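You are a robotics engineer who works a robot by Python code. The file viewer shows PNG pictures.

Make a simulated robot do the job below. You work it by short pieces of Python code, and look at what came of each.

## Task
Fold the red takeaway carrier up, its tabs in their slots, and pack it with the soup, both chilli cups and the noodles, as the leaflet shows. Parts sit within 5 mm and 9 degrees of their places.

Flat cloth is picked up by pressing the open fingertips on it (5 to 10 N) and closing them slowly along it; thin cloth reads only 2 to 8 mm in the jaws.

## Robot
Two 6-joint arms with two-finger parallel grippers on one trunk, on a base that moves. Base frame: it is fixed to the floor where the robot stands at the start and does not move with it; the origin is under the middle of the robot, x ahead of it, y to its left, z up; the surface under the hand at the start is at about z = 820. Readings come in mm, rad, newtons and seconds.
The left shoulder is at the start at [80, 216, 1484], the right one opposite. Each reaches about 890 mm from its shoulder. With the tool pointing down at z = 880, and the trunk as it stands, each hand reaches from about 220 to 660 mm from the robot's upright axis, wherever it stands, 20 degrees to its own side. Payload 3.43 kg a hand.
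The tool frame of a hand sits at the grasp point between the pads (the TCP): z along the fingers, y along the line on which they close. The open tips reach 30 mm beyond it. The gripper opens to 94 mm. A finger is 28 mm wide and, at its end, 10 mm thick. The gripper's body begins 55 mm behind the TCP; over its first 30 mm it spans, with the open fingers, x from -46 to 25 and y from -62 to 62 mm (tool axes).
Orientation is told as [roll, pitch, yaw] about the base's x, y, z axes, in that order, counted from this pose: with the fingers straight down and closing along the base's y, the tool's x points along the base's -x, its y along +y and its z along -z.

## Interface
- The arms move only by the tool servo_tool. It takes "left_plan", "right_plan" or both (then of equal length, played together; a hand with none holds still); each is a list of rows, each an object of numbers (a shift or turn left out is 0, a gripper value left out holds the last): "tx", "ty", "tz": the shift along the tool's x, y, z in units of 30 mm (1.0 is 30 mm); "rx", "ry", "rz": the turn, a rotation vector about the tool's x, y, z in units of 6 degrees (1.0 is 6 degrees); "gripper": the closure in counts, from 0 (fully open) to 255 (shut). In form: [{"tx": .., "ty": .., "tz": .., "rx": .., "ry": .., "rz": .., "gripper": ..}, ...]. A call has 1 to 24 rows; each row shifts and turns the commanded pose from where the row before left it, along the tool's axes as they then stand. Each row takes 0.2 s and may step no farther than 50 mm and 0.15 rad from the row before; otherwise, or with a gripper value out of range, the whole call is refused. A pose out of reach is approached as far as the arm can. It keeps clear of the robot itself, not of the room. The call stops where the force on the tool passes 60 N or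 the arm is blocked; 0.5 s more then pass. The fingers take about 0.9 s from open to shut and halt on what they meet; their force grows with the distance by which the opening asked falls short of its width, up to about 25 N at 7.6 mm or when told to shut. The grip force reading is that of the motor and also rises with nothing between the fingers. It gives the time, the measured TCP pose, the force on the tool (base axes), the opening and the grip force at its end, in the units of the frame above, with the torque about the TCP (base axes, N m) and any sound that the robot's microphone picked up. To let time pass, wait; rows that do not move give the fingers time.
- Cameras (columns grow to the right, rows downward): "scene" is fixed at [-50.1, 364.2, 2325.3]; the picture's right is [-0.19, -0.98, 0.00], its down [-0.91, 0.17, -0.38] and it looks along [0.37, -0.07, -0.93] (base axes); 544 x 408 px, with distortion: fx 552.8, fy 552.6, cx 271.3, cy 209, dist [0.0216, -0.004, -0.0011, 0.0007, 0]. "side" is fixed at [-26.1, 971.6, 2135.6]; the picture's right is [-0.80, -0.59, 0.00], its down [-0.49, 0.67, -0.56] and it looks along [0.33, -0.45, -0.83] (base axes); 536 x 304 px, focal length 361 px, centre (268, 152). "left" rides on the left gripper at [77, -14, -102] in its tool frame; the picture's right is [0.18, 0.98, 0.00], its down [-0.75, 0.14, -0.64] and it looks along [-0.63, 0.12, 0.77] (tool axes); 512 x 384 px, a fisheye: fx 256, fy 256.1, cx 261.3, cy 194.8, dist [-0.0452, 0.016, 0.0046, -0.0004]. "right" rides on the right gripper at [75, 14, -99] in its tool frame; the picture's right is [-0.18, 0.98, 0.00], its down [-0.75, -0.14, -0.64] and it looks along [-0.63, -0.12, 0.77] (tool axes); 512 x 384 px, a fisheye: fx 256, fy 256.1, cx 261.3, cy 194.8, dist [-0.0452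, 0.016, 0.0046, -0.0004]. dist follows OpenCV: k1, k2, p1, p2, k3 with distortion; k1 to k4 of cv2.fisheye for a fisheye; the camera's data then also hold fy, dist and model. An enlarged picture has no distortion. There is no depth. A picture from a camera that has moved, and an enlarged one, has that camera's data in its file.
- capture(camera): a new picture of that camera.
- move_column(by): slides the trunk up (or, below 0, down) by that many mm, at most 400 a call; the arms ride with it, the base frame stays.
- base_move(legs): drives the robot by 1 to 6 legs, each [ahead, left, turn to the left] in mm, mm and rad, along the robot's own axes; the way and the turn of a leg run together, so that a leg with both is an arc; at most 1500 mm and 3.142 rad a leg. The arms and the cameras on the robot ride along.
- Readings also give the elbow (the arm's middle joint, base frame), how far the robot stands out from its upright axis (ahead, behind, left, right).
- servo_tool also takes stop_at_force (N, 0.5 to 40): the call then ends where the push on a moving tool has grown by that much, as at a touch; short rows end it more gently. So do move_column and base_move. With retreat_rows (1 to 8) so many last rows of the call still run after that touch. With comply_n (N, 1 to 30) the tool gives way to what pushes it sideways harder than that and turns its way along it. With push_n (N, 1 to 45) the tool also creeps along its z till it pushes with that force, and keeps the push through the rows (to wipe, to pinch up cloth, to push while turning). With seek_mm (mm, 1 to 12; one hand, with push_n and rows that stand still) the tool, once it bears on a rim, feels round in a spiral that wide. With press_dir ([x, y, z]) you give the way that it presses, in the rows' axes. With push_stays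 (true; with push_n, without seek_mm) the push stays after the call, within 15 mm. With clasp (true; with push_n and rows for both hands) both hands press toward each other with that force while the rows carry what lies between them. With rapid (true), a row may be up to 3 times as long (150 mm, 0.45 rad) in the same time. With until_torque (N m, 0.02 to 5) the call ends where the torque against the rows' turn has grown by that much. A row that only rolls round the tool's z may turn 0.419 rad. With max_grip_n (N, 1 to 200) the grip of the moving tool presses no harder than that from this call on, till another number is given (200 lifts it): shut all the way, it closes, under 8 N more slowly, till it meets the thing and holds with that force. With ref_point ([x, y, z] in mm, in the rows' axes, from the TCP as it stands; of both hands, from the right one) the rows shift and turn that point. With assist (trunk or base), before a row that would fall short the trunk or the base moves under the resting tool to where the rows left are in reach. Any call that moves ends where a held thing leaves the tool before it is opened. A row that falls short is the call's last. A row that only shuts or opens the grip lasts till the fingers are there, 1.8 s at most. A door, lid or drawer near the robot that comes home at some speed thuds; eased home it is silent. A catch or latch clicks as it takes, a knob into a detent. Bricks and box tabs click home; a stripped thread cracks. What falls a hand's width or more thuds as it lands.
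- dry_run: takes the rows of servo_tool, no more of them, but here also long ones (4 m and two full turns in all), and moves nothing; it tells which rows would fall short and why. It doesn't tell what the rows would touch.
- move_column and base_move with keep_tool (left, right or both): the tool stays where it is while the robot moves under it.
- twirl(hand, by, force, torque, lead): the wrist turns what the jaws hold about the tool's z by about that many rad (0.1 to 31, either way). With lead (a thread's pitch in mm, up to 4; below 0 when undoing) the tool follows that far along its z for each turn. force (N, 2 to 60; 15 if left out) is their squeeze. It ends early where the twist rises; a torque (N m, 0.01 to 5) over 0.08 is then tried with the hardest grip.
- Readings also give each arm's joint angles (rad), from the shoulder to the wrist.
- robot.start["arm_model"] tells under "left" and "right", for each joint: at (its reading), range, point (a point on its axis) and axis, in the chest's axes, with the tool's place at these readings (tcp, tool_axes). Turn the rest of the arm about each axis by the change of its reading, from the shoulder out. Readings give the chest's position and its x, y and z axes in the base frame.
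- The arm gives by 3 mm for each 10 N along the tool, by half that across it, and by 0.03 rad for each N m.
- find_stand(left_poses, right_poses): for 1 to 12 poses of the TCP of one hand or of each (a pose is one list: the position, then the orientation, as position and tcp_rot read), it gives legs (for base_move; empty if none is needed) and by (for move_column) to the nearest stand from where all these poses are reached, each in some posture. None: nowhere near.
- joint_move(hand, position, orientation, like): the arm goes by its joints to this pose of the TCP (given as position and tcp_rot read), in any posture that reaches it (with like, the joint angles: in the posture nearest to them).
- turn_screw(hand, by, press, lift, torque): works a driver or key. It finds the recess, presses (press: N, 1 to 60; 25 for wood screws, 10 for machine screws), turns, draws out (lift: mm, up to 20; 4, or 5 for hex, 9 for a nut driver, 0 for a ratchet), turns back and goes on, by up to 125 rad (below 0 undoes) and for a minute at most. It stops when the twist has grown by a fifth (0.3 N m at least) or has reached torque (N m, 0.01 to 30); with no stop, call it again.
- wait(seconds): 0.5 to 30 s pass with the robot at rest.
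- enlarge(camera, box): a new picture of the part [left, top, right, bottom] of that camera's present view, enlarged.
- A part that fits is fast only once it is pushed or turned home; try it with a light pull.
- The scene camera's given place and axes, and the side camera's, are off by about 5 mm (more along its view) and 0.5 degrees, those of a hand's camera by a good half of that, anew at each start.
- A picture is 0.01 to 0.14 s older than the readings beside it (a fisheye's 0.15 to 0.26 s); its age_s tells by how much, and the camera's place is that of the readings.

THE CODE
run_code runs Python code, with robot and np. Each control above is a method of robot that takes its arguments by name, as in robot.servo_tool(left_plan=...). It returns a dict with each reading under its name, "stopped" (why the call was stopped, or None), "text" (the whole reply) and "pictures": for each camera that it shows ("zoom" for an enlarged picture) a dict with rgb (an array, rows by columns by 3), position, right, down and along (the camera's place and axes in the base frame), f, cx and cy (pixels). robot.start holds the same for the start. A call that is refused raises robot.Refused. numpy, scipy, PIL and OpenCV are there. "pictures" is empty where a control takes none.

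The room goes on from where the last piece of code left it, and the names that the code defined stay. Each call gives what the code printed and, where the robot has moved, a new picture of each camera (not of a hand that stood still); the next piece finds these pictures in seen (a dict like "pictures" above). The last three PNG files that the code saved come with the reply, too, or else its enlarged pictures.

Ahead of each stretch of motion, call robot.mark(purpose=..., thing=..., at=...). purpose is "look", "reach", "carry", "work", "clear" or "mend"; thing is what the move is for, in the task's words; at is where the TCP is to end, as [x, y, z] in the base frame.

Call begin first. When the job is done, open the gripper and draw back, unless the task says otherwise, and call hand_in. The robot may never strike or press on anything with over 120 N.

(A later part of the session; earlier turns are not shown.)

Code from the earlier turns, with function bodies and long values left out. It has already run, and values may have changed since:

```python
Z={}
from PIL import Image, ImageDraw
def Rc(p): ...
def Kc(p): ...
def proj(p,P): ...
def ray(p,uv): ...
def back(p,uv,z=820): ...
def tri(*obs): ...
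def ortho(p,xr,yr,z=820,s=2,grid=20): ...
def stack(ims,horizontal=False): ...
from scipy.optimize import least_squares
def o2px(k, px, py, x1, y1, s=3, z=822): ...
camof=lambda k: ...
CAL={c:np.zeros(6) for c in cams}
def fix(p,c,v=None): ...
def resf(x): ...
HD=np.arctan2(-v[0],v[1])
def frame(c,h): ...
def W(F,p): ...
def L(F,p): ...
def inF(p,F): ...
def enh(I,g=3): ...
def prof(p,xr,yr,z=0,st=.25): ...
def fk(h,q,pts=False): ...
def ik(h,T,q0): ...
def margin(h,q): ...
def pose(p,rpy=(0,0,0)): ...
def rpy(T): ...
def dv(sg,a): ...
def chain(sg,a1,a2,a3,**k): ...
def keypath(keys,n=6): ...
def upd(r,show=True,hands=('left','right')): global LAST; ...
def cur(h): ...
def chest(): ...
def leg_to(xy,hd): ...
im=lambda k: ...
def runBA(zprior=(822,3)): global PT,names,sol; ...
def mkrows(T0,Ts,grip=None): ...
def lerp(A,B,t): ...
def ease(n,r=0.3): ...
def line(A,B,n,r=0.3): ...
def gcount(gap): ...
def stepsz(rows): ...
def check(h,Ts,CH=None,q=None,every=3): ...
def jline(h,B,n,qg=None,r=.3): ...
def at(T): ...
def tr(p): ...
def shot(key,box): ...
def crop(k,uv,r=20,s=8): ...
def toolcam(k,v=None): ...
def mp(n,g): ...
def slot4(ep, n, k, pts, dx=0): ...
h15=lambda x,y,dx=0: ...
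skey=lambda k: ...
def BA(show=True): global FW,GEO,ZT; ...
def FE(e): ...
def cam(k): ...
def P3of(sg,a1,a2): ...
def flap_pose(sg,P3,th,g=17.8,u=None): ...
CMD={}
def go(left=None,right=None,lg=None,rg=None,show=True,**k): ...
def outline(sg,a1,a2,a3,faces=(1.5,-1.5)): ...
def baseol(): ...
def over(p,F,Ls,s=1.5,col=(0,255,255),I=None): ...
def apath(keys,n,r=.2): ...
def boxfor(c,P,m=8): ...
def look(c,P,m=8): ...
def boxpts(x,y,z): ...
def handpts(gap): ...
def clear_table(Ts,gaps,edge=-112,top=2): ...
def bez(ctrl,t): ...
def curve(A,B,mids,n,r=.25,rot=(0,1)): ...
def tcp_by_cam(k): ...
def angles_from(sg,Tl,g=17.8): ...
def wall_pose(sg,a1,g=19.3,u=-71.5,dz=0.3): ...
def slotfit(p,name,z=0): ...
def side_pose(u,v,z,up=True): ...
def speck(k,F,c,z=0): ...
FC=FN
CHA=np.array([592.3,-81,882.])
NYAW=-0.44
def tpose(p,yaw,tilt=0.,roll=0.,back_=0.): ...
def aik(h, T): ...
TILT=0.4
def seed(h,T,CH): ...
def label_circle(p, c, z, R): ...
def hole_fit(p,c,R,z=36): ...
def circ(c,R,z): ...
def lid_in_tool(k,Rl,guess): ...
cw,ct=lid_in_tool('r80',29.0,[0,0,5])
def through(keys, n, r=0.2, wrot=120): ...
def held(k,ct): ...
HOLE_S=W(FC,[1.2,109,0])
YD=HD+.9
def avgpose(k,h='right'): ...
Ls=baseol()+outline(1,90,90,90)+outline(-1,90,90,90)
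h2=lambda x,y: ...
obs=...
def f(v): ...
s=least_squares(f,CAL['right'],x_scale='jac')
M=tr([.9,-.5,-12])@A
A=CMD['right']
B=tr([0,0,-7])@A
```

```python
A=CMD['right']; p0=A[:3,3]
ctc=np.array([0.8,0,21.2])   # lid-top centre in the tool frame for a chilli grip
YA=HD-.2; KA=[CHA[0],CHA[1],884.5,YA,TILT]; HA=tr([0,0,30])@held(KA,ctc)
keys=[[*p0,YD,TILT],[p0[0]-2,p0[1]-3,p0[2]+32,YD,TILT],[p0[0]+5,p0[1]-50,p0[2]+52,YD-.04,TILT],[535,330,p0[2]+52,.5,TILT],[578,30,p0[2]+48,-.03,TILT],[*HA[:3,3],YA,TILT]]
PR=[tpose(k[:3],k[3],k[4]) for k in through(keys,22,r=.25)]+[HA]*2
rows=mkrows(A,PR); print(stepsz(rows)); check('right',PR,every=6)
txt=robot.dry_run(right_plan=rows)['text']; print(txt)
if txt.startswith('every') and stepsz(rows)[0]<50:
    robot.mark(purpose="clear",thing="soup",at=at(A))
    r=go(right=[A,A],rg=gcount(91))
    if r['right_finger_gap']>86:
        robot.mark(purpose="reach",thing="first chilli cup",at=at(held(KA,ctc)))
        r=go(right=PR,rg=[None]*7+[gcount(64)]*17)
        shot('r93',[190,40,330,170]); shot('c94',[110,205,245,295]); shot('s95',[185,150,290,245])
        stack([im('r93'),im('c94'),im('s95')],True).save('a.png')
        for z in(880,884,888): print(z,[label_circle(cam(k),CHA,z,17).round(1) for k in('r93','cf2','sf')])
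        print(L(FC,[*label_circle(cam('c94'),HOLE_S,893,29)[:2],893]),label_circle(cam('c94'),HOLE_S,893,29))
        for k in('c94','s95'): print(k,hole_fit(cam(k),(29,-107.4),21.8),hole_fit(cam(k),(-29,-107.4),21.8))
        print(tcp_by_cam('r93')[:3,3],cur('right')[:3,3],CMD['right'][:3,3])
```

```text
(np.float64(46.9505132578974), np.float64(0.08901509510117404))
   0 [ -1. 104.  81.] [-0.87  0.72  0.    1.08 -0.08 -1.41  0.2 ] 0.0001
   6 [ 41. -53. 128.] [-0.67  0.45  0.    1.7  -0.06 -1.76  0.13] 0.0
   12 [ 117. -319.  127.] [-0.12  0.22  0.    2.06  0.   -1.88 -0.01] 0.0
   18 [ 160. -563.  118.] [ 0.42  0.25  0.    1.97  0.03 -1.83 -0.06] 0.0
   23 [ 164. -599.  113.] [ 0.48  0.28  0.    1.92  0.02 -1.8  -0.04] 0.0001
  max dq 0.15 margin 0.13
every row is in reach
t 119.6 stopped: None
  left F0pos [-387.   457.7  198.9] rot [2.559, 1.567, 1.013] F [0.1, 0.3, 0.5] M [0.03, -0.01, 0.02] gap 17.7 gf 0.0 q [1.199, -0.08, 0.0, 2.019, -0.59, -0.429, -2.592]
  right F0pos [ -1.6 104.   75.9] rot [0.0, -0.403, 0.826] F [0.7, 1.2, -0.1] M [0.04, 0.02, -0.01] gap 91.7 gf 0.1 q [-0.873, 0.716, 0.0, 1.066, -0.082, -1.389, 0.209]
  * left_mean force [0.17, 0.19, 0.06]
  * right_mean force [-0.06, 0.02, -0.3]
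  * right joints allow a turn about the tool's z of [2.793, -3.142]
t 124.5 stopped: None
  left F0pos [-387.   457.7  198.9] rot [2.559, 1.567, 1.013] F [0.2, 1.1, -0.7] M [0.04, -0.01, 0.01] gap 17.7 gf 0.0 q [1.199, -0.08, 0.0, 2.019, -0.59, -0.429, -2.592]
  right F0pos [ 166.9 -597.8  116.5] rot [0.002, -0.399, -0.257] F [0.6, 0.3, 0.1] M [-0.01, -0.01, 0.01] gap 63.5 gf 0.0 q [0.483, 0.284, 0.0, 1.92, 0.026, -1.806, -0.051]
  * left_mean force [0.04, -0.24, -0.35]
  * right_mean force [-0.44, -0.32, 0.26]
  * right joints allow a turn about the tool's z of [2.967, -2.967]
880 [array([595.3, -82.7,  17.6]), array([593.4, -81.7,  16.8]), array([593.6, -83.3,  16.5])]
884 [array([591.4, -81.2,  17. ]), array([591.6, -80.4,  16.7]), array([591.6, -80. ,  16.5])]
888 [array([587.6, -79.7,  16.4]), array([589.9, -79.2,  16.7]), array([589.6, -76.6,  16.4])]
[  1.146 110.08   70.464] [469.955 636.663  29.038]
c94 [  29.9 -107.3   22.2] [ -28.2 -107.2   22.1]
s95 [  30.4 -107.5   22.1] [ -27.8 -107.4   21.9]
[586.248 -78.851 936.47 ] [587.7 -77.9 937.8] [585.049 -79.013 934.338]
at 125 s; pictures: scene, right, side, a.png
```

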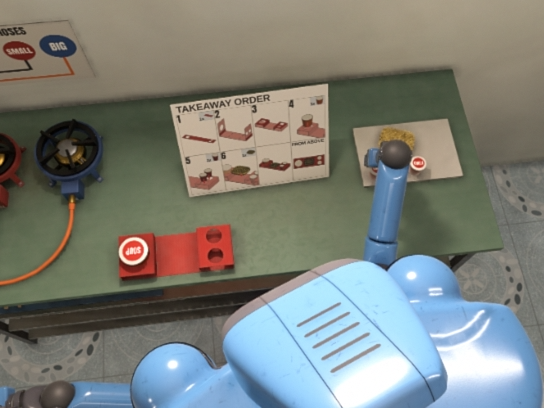

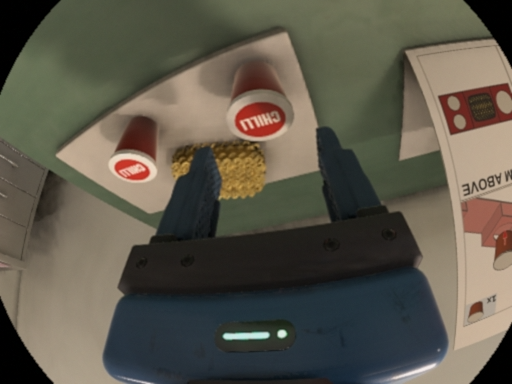

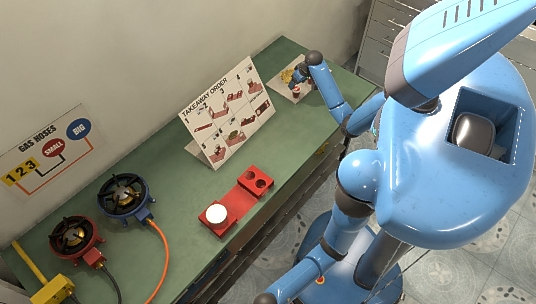

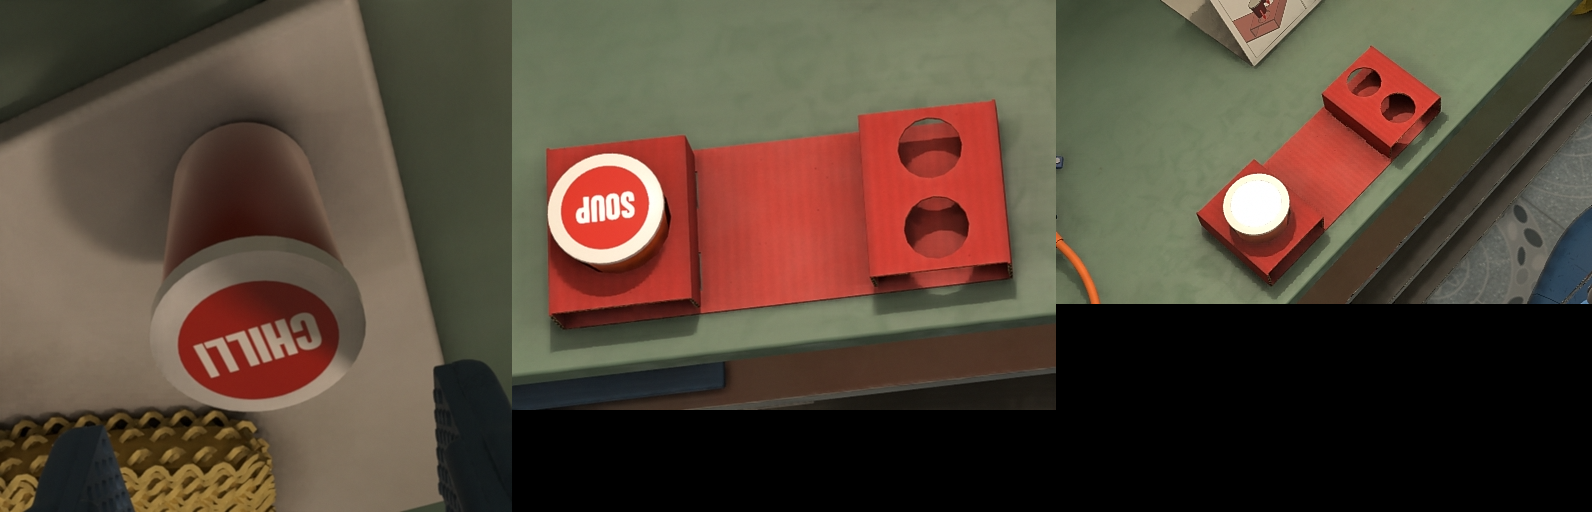

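```python
RC=16.9
CMD['right']=avgpose('r93'); cw,_=lid_in_tool('r93',RC,L(tcp_by_cam('r93'),[591,-81,884.5])); cw=cw+CMD['right'][:3,3]-tcp_by_cam('r93')[:3,3]; print(cw)
GA=held([*cw,YA,TILT],ctc)
r=go(right=line(CMD['right'],GA,5))
r=go(right=[GA,GA],rg=255,max_grip_n=10)
shot('r96',[190,60,340,210]); cw,ct=lid_in_tool('r96',RC,ctc); print(cw,ct)
im('r96').save('a.png')
```

```text
[591.495 -80.471 885.373]
t 125.8 stopped: None
  left F0pos [-387.   457.7  198.9] rot [2.559, 1.565, 1.012] F [0.0, 0.6, -0.2] M [0.01, -0.01, 0.01] gap 17.7 gf 0.1 q [1.199, -0.08, 0.0, 2.019, -0.59, -0.429, -2.592]
  right F0pos [ 165.4 -598.    82.4] rot [0.002, -0.407, -0.275] F [-0.7, -0.2, 1.2] M [0.01, 0.02, 0.02] gap 63.5 gf 0.1 q [0.482, 0.234, 0.0, 1.876, 0.019, -1.705, -0.035]
  * right joints allow a turn about the tool's z of [2.967, -2.967]
t 127.6 stopped: None
  left F0pos [-387.   457.7  198.9] rot [2.557, 1.565, 1.013] F [-0.5, -0.1, -0.4] M [0.01, 0.02, 0.01] gap 17.7 gf 0.0 q [1.199, -0.08, 0.0, 2.019, -0.59, -0.429, -2.592]
  right F0pos [ 165.8 -597.7   82.1] rot [0.001, -0.407, -0.275] F [-1.0, -0.3, 0.9] M [0.03, 0.0, 0.03] gap 44.9 gf 9.8 q [0.48, 0.236, 0.0, 1.874, 0.016, -1.703, -0.035]
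  * left_mean force [-0.08, -0.01, 0.13]
  * right_mean force [-0.07, 0.22, 0.09]
  * right joints allow a turn about the tool's z of [2.967, -2.967]
[592.746 -79.301 883.844] [ 1.127 -0.148 20.229]
at 128 s; pictures: scene, right, side, a.png
```

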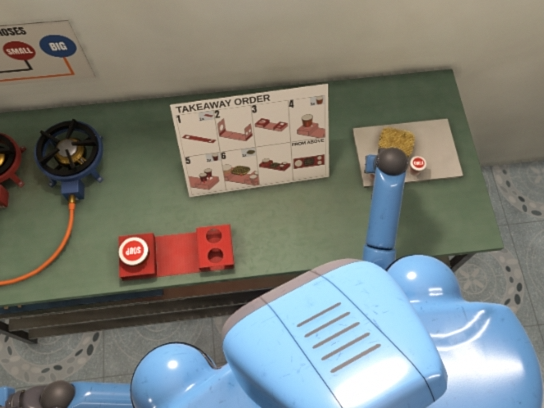

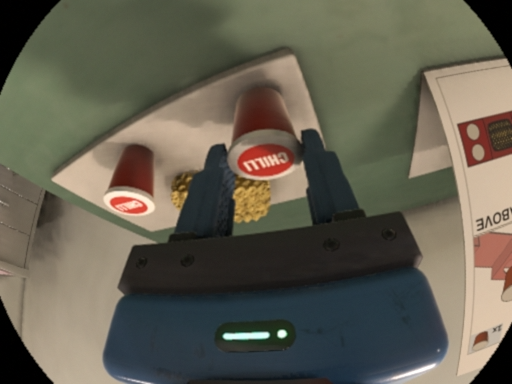

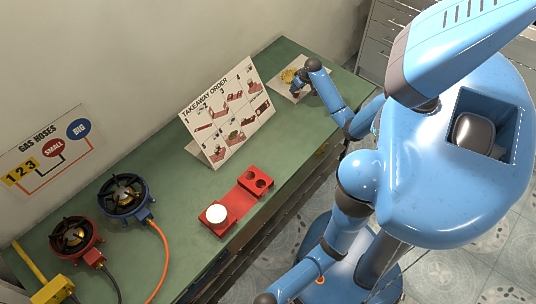

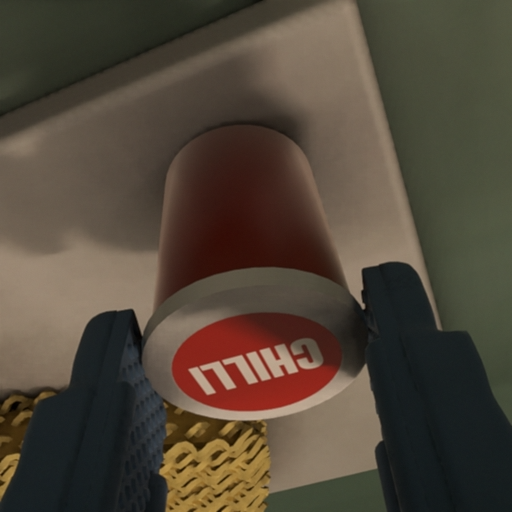

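```python
HC=52.8; YC=HD+.5
def carry_chilli(G,ct,y0,hole,n=20):
    l0=W(G,ct); H=W(FC,[*hole,0]); KH=[H[0],H[1],H[2]+36+HC+7,YC,TILT]
    keys=[[*l0,y0,TILT],[l0[0]-1,l0[1]+4,l0[2]+22,y0,TILT],[l0[0]-8,l0[1]+60,l0[2]+40,y0+.1,TILT],[548,200,KH[2]+12,.22,TILT],[H[0]+10,H[1]-35,KH[2]+11,YC-.02,TILT],KH]
    P=[held(k,ct) for k in through(keys,n,r=.28)]; P+=[P[-1]]*2
    rows=mkrows(G,P); print(stepsz(rows)); check('right',P,every=0)
    txt=robot.dry_run(right_plan=rows)['text']; print(txt)
    return P,KH,txt.startswith('every')
HF=(30.1,-107.4); HN=(-28,-107.3)
PR,KH,ok=carry_chilli(GA,ct,YA,HF)
if ok:
    robot.mark(purpose="carry",thing="first chilli cup",at=at(tr([0,0,-43])@PR[-1]))
    r=go(right=PR)
    shot('r97',[170,30,360,210]); shot('s98',[225,145,285,200]); cw,ct2=lid_in_tool('r97',RC,ctc); print(L(FC,cw),ct2,L(FC,W(cur('right'),ct2)),L(FC,KH[:3]))
    print('hole by hand cam',hole_fit(cam('r97'),HF,21.8),hole_fit(cam('r97'),HN,21.8))
    stack([over(cam('r97'),FC,[circ(HF,22,36),circ(HN,22,36),circ(HF,17,43)]),over(cam('s98'),FC,[circ(HF,22,36),circ(HF,22.7,95)])],True).save('a.png')
```

```text
(np.float64(37.31256323451929), np.float64(0.06900255622079275))
   21 [  24. -113.  116.] [-0.66  0.31  0.    1.89 -0.15 -1.82  0.32] 0.0001
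  max dq 0.09 margin 0.11
every row is in reach
t 132.3 stopped: None
  left F0pos [-386.9  457.8  198.8] rot [2.556, 1.564, 1.012] F [0.7, 0.1, 0.2] M [0.0, 0.02, -0.02] gap 17.7 gf 0.0 q [1.199, -0.08, 0.0, 2.019, -0.59, -0.429, -2.592]
  right F0pos [  28.1 -114.5  114.2] rot [-0.001, -0.4, 0.425] F [-0.8, 0.0, -0.5] M [0.01, 0.0, 0.02] gap 44.9 gf 9.2 q [-0.651, 0.307, 0.0, 1.881, -0.154, -1.81, 0.323]
  * left_mean force [0.37, 0.21, -0.05]
  * right_mean force [-0.06, 0.02, -0.56]
  * right joints allow a turn about the tool's z of [2.618, -3.316]
[  33.722 -107.674   91.225] [ 0.657 -0.207 21.094] [  35.106 -108.236   93.28 ] [  30.1 -107.4   95.8]
hole by hand cam [  27.7 -107.3   22. ] [ -30.  -107.1   22. ]
at 132 s; pictures: scene, right, side, a.png
```

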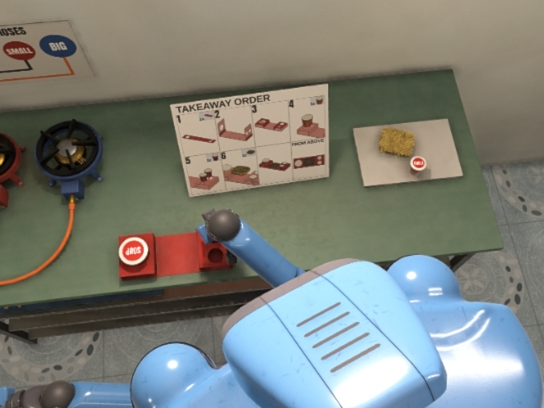

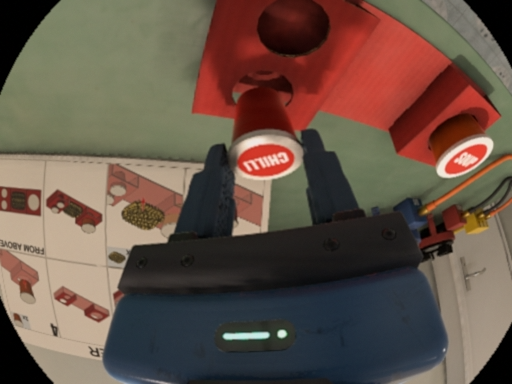

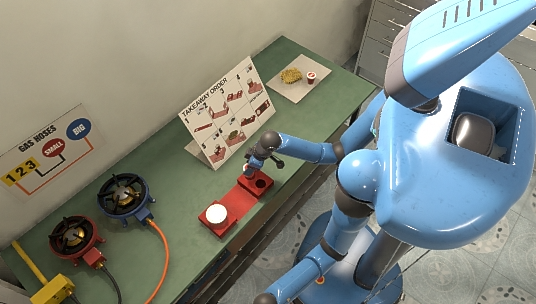

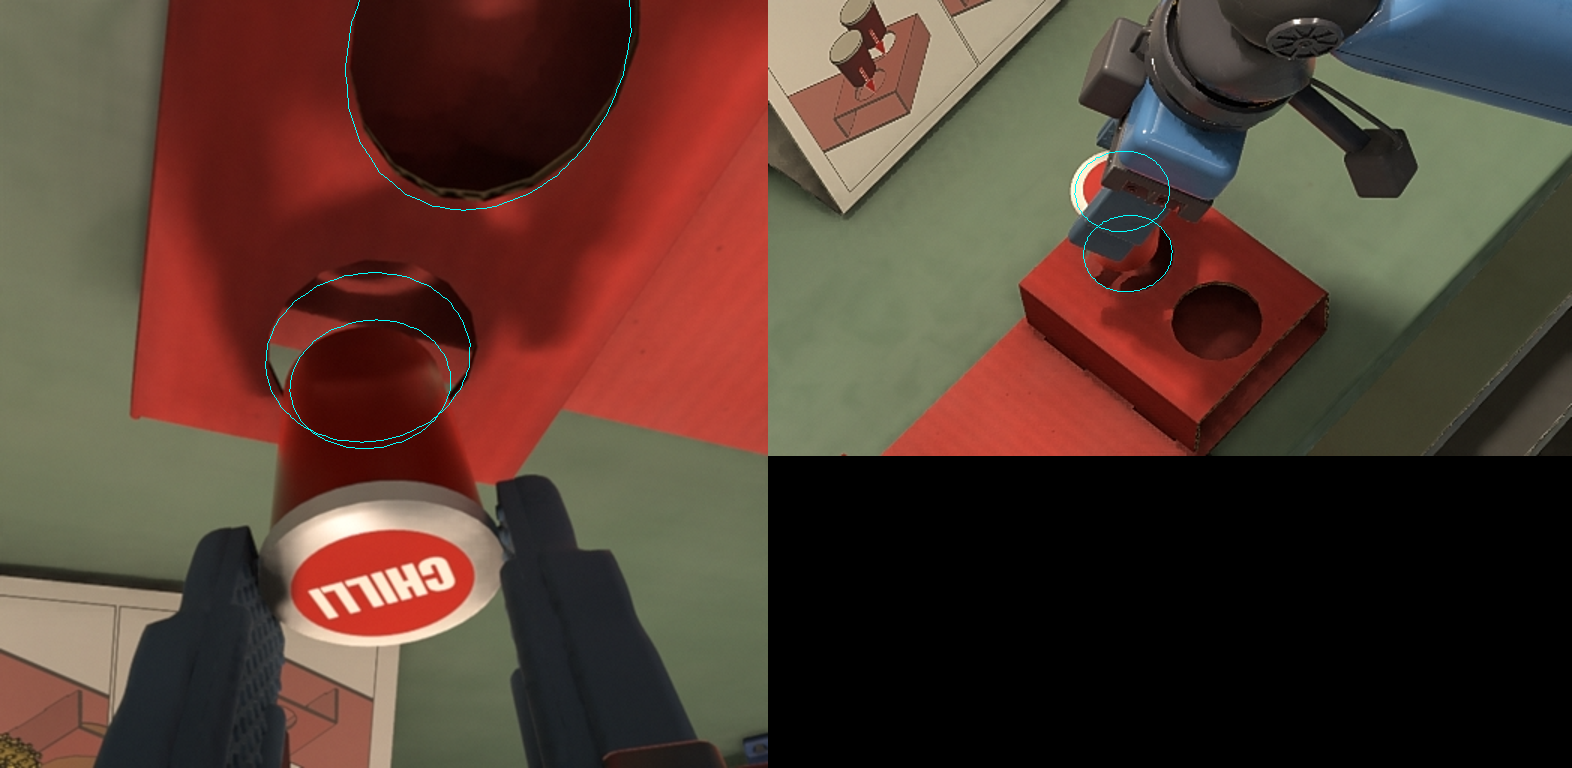

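```python
def lower(du,dv_,dz,f=3,extra=5):
    A=CMD['right']; d=FC[:3,:3]@[du,dv_,0]; M=tr(d+[0,0,-2])@A; B=tr(d+[0,0,-dz+3])@A; C=tr(d+[0,0,-dz-extra])@A
    return go(right=line(A,M,2,.01)+line(M,B,int(dz/5),.01)+line(B,C,7,.01),stop_at_force=f)
r=lower(-4.5,.4,40)
shot('r99',[170,30,360,210]); shot('s100',[225,145,285,200]); cw,ct2=lid_in_tool('r99',RC,ctc); print(L(FC,cw),ct2,L(FC,W(cur('right'),ct2)))
stack([over(cam('r99'),FC,[circ(HF,22,36),circ(HN,22,36)]),over(cam('s100'),FC,[circ(HF,22,36),circ(HF,22.7,52)])],True).save('a.png')
```

```text
t 136.0 stopped: stopped in row 16 (right hand): the force on the tool changed by as much as was asked; the commanded pose now lies on the row's line, as far along as the tool got
  left F0pos [-387.   457.6  198.9] rot [2.548, 1.566, 1.003] F [0.4, -0.3, -0.1] M [0.0, -0.01, 0.01] gap 17.7 gf 0.1 q [1.199, -0.08, 0.0, 2.019, -0.59, -0.429, -2.592]
  right F0pos [  23.9 -112.6   73.6] rot [-0.001, -0.4, 0.425] F [0.3, 0.3, 0.8] M [0.02, -0.02, -0.01] gap 44.9 gf 9.1 q [-0.66, 0.257, 0.0, 1.813, -0.154, -1.695, 0.349]
  * right joints allow a turn about the tool's z of [2.618, -3.316]
  * stopped in row 16 (right hand) the force on the tool changed by as much as was asked; the commanded pose now lies on the row's line, as far along as the tool got
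[  30.637 -106.807   51.302] [ 0.775 -0.179 20.88 ] [  30.682 -106.388   52.831]
at 136 s; pictures: scene, right, side, a.png
```

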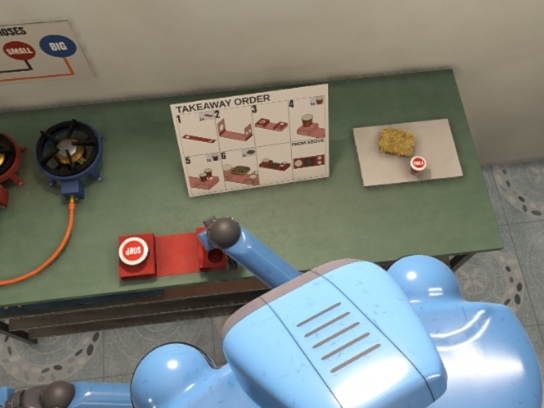

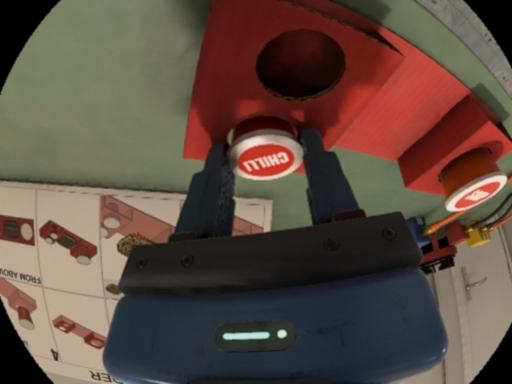

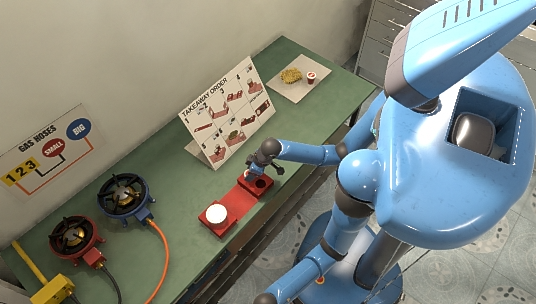

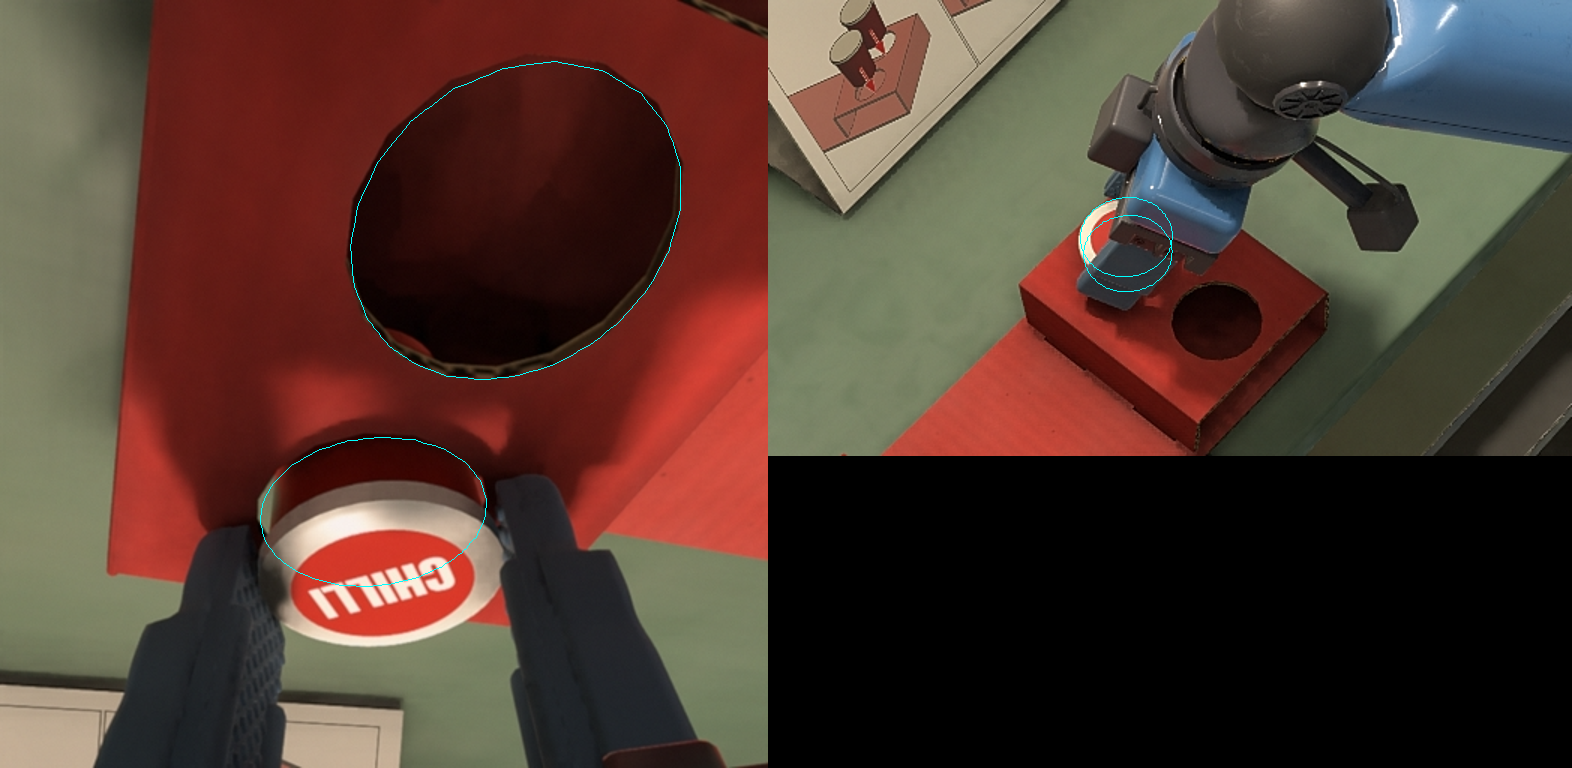

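```python
A=CMD['right']; A[:3,3]=avgpose('r99')[:3,3]; p0=A[:3,3]; y0=rpy(A)[2]
YB=HD-.4; KB=[585.2,-201.7,885,YB,TILT]; HB=tr([0,0,30])@held(KB,ctc)
keys=[[*p0,y0,TILT],[p0[0]-1,p0[1]-2,p0[2]+24,y0,TILT],[p0[0]+8,p0[1]-55,p0[2]+44,y0-.06,TILT],[555,100,p0[2]+46,.05,TILT],[*HB[:3,3],YB,TILT]]
PR=[tpose(k[:3],k[3],k[4]) for k in through(keys,20,r=.27)]+[HB]*2
rows=mkrows(A,PR); print(stepsz(rows)); check('right',PR,every=0)
txt=robot.dry_run(right_plan=rows)['text']; print(txt)
if txt.startswith('every') and stepsz(rows)[0]<50:
    robot.mark(purpose="clear",thing="first chilli cup",at=at(A))
    r=go(right=[A,A],rg=gcount(62))
    if r['right_finger_gap']>57:
        robot.mark(purpose="reach",thing="second chilli cup",at=at(held(KB,ctc)))
        r=go(right=PR)
        shot('r101',[190,40,330,170]); shot('c102',[110,205,245,295]); shot('r103',[250,100,420,220])
        stack([im('r101'),im('c102'),im('r103')],True).save('a.png')
        print(L(FC,[*label_circle(cam('c102'),W(FC,[*HF,0]),875,RC)[:2],875]),hole_fit(cam('c102'),HN,21.8))
        print(tcp_by_cam('r101')[:3,3],cur('right')[:3,3],CMD['right'][:3,3],rpy(CMD['right']))
        print(lid_in_tool('r101',RC,L(tcp_by_cam('r101'),KB[:3])))
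```

```text
(np.float64(45.46285503452241), np.float64(0.07907689257808034))
   21 [ 166. -719.  114.] [ 0.7   0.38  0.    1.76  0.03 -1.75 -0.06] 0.0001
  max dq 0.12 margin 0.13
every row is in reach
t 136.9 stopped: None
  left F0pos [-387.   457.7  198.9] rot [2.559, 1.566, 1.015] F [0.3, 0.3, 0.8] M [-0.02, 0.01, 0.01] gap 17.7 gf 0.0 q [1.199, -0.08, 0.0, 2.019, -0.59, -0.429, -2.592]
  right F0pos [  23.9 -112.5   73.2] rot [-0.001, -0.4, 0.425] F [0.1, -0.6, -0.6] M [0.02, -0.02, 0.0] gap 62.0 gf 0.0 q [-0.66, 0.257, 0.0, 1.813, -0.154, -1.695, 0.349]
  * left_mean force [-0.11, -0.04, 0.16]
  * right_mean force [-0.12, -0.38, 0.14]
  * right joints allow a turn about the tool's z of [2.618, -3.316]
t 141.4 stopped: None
  left F0pos [-386.9  457.6  198.9] rot [2.575, 1.564, 1.031] F [-0.2, -0.4, -0.5] M [0.01, 0.0, 0.0] gap 17.7 gf 0.1 q [1.199, -0.08, 0.0, 2.019, -0.59, -0.429, -2.592]
  right F0pos [ 166.5 -716.2  116.5] rot [0.0, -0.407, -0.466] F [1.3, -0.3, -0.5] M [0.02, -0.01, 0.0] gap 62.0 gf 0.0 q [0.7, 0.379, 0.0, 1.773, 0.028, -1.745, -0.061]
  * left_mean force [0.04, -0.27, -0.14]
  * right_mean force [0.19, 0.36, -0.24]
  * right joints allow a turn about the tool's z of [2.967, -2.793]
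Traceback (most recent call last):
  File "code67", line 16, in <module>
    print(L(FC,[*label_circle(cam('c102'),W(FC,[*HF,0]),875,RC)[:2],875]),hole_fit(cam('c102'),HN,21.8))
                 ~~~~~~~~~~~~^^^^^^^^^^^^^^^^^^^^^^^^^^^^^^^^^^
  File "code54", line 8, in label_circle
    cc=max([k for k in cs if cv2.pointPolygonTest(k,mid,False)>=0],key=cv2.contourArea)[:,0,:].astype(float)
       ~~~^^^^^^^^^^^^^^^^^^^^^^^^^^^^^^^^^^^^^^^^^^^^^^^^^^^^^^^^^^^^^^^^^^^^^^^^^^^^^
ValueError: max() iterable argument is empty
at 141 s; pictures: scene, right, side, a.png
```

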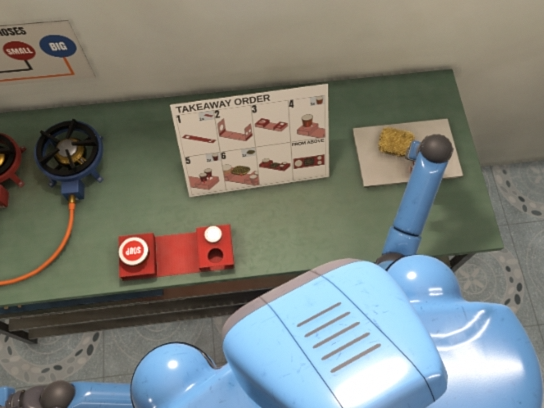

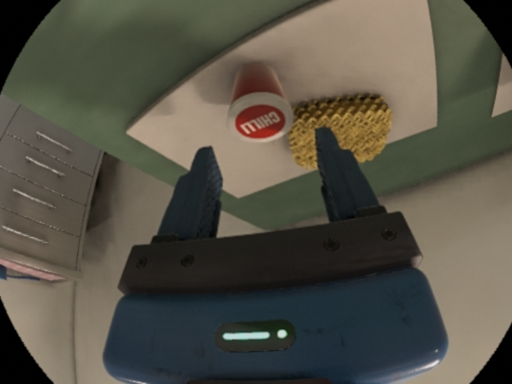

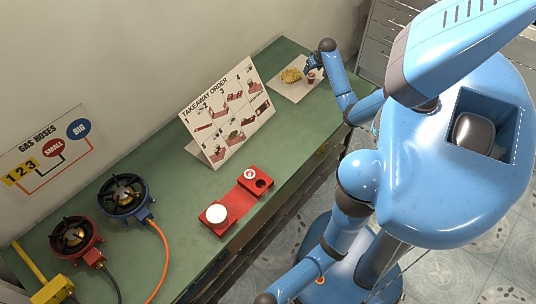

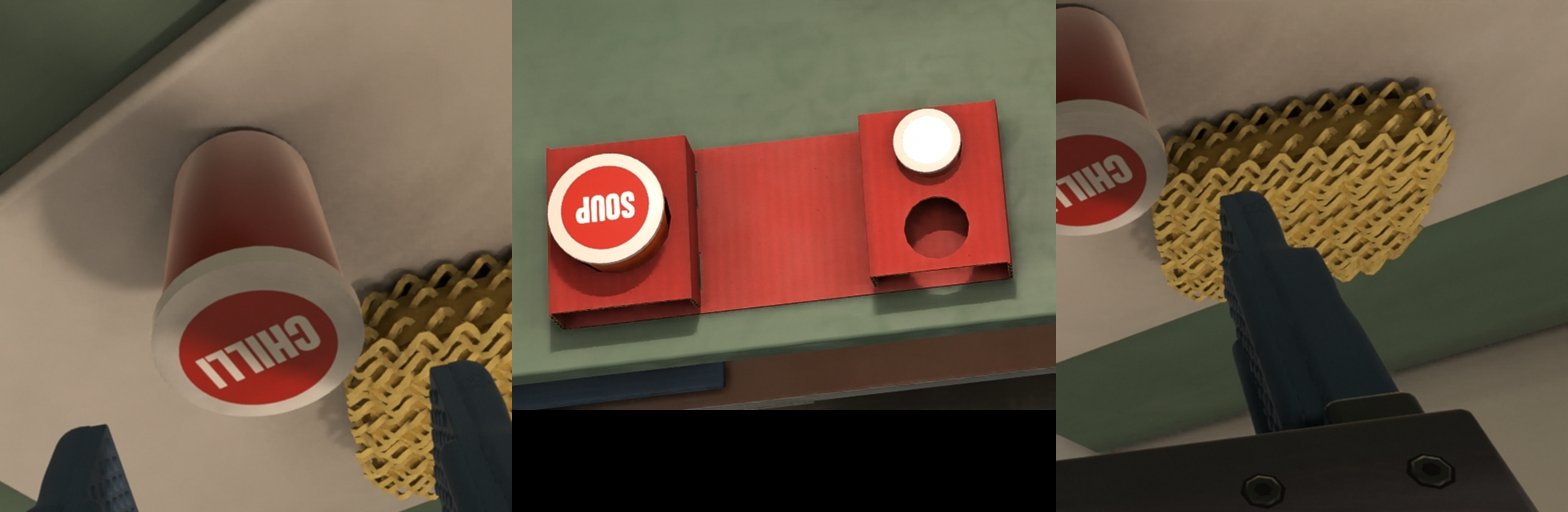

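```python
print(tcp_by_cam('r101')[:3,3],cur('right')[:3,3],CMD['right'][:3,3],rpy(CMD['right']))
CMD['right']=CMD['right'].copy(); CMD['right'][:3,3]=avgpose('r101')[:3,3]
cw,_=lid_in_tool('r101',RC,L(tcp_by_cam('r101'),KB[:3])); cw=cw+CMD['right'][:3,3]-tcp_by_cam('r101')[:3,3]; print(cw)
assert np.linalg.norm(cw-KB[:3])<5
GB=held([*cw,YB,TILT],ctc)
r=go(right=line(CMD['right'],GB,5),show=False)
r=go(right=[GB,GB],rg=255,max_grip_n=10)
shot('r104',[190,60,340,210]); cw,ct=lid_in_tool('r104',RC,ctc); print(cw,ct)
PR,KH,ok=carry_chilli(GB,ct,YB,HN,n=22)
if ok and 43<r['right_finger_gap']<47 and np.linalg.norm(ct-ctc)<3:
    robot.mark(purpose="carry",thing="second chilli cup",at=at(tr([0,0,-43])@PR[-1]))
    r=go(right=PR)
    shot('r105',[170,30,360,210]); shot('s106',[225,145,285,200]); cw,ct2=lid_in_tool('r105',RC,ctc); print(L(FC,cw),ct2,L(FC,W(cur('right'),ct2)),L(FC,KH[:3]))
    print('hole by hand cam',hole_fit(cam('r105'),HN,21.8))
    stack([over(cam('r105'),FC,[circ(HN,22,36),circ(HN,17,43)]),over(cam('s106'),FC,[circ(HN,22,36),circ(HN,22.7,95)])],True).save('a.png')
```

```text
[ 580.36  -196.223  935.864] [ 579.3 -196.   937.8] [ 578.488 -198.312  934.838] [ 0.    -0.4   -0.467]
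[ 586.333 -200.889  884.585]
t 144.5 stopped: None
  left F0pos [-386.9  457.6  198.9] rot [2.572, 1.565, 1.028] F [-0.2, 0.2, -0.3] M [0.04, -0.02, 0.02] gap 17.7 gf 0.1 q [1.199, -0.08, 0.0, 2.019, -0.59, -0.429, -2.592]
  right F0pos [ 166.4 -719.1   83.2] rot [-0.002, -0.409, -0.466] F [-0.1, 0.4, -0.2] M [0.0, -0.01, 0.0] gap 45.2 gf 8.2 q [0.705, 0.346, 0.0, 1.716, 0.03, -1.653, -0.068]
  * left_mean force [0.11, 0.17, 0.08]
  * right_mean force [-0.06, 0.17, 0.22]
  * right joints allow a turn about the tool's z of [2.967, -2.793]
[ 583.632 -202.294  884.092] [ 2.485 -0.149 20.893]
(np.float64(45.445844255553226), np.float64(0.08112805960478468))
   23 [ -33. -113.  117.] [-0.77  0.23  0.    2.01 -0.2  -1.88  0.41] 0.0001
  max dq 0.12 margin 0.08
every row is in reach
t 149.4 stopped: None
  left F0pos [-387.   457.6  199. ] rot [2.571, 1.566, 1.028] F [-0.6, 0.1, -0.3] M [0.03, 0.0, 0.0] gap 17.7 gf 0.0 q [1.199, -0.08, 0.0, 2.019, -0.59, -0.429, -2.592]
  right F0pos [ -36.9 -114.   113.5] rot [-0.006, -0.397, 0.427] F [-0.4, -0.2, -0.5] M [-0.03, 0.0, 0.01] gap 45.1 gf 8.3 q [-0.777, 0.22, 0.0, 2.011, -0.202, -1.874, 0.415]
  * left_mean force [-0.18, 0.29, -0.33]
  * right_mean force [-0.32, 0.24, -0.81]
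  * right joints allow a turn about the tool's z of [2.443, -3.316]
[ -28.712 -108.888   91.31 ] [ 1.851 -0.257 22.042] [ -30.507 -108.308   91.222] [ -28.  -107.3   95.8]
hole by hand cam [ -26.7 -107.3   22.2]
at 149 s; pictures: scene, right, side, a.png
```

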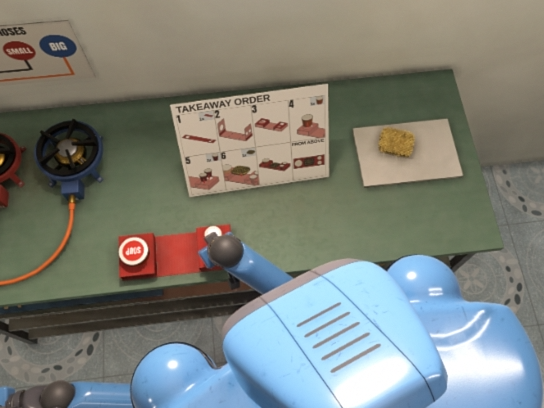

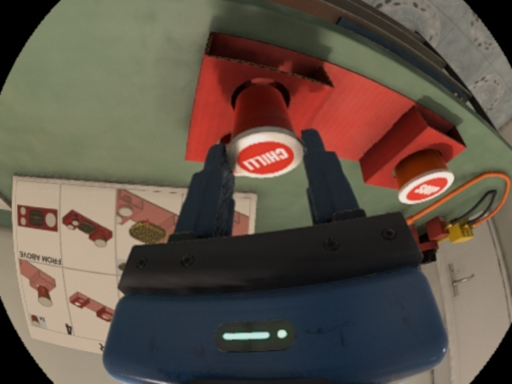

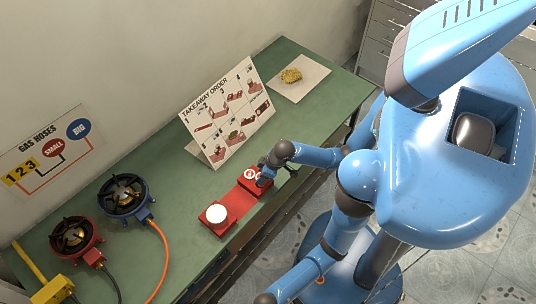

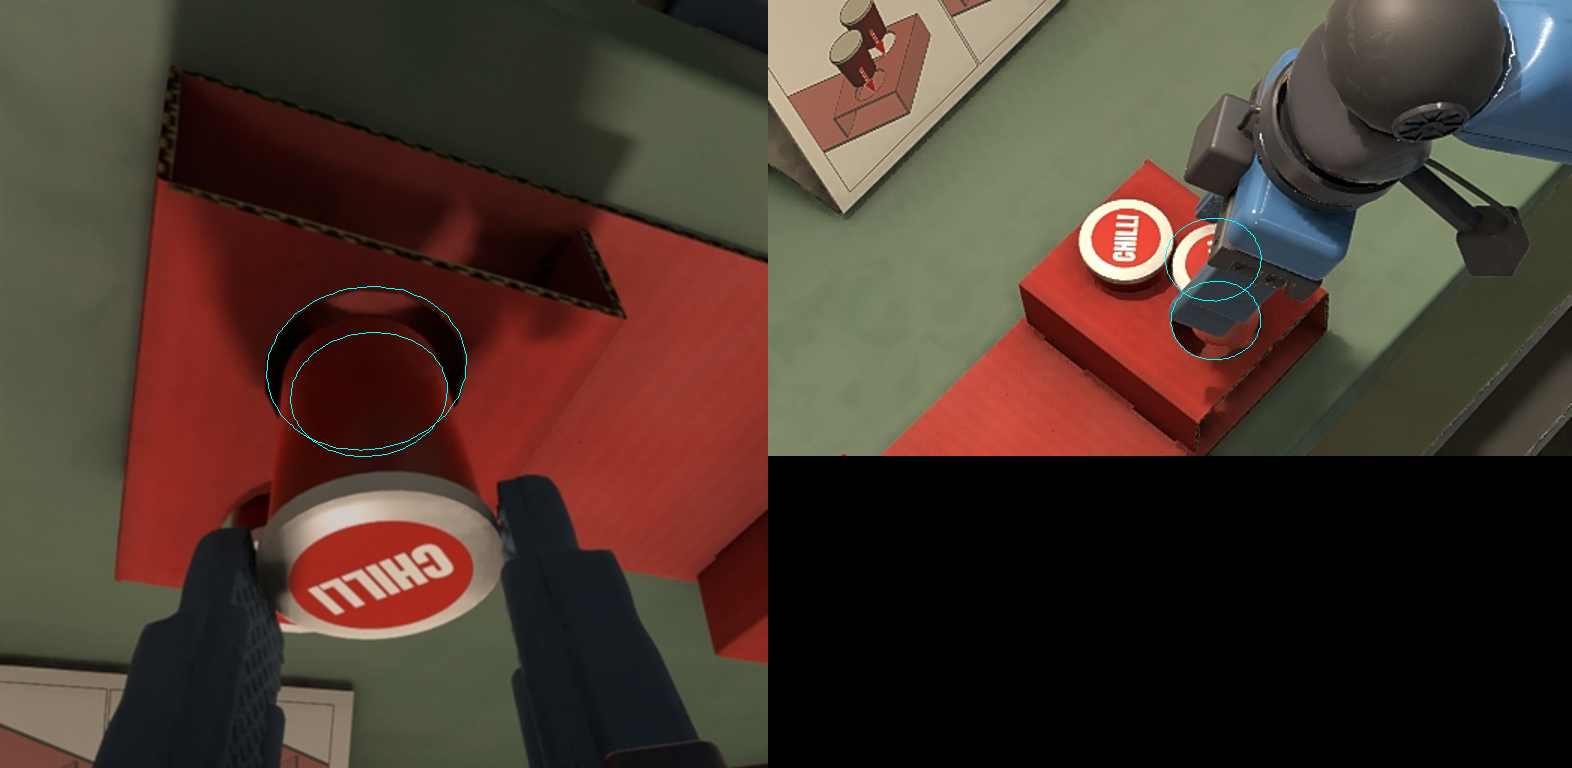

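```python
r=lower(2.2,1.1,39)
shot('r107',[170,30,360,210]); shot('s108',[225,145,285,200]); cw,ct2=lid_in_tool('r107',RC,ctc); print(L(FC,cw),ct2,L(FC,W(cur('right'),ct2)))
stack([over(cam('r107'),FC,[circ(HN,22,36)]),over(cam('s108'),FC,[circ(HF,22.7,52),circ(HN,22.7,52)])],True).save('a.png')
shot('c109',[370,118,424,166]); shot('s110',[272,58,312,92])
FNo=frame([684,-171.5,0],NYAW)
stack([stack([ortho(inF(cam(k),FNo),(-60,60),(-65,65),z=z,s=4,grid=10) for k in('c109','r78','rf')],True) for z in(853,832)]).save('b.png')
```

```text
t 153.1 stopped: stopped in row 16 (right hand): the force on the tool changed by as much as was asked; the commanded pose now lies on the row's line, as far along as the tool got
  left F0pos [-387.   457.6  198.9] rot [2.542, 1.566, 0.996] F [0.4, -0.5, 0.3] M [-0.02, -0.04, 0.03] gap 17.7 gf 0.0 q [1.199, -0.08, 0.0, 2.019, -0.59, -0.429, -2.592]
  right F0pos [ -31.9 -113.7   73.7] rot [-0.001, -0.402, 0.438] F [-0.2, -0.8, 1.3] M [0.01, 0.01, -0.02] gap 45.1 gf 8.0 q [-0.77, 0.169, 0.0, 1.937, -0.192, -1.747, 0.429]
  * right joints allow a turn about the tool's z of [2.443, -3.316]
  * stopped in row 16 (right hand) the force on the tool changed by as much as was asked; the commanded pose now lies on the row's line, as far along as the tool got
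[ -28.566 -108.97    51.605] [ 2.42  -0.159 21.084] [ -26.345 -108.099   52.114]
at 153 s; pictures: scene, right, side, a.png, b.png
```

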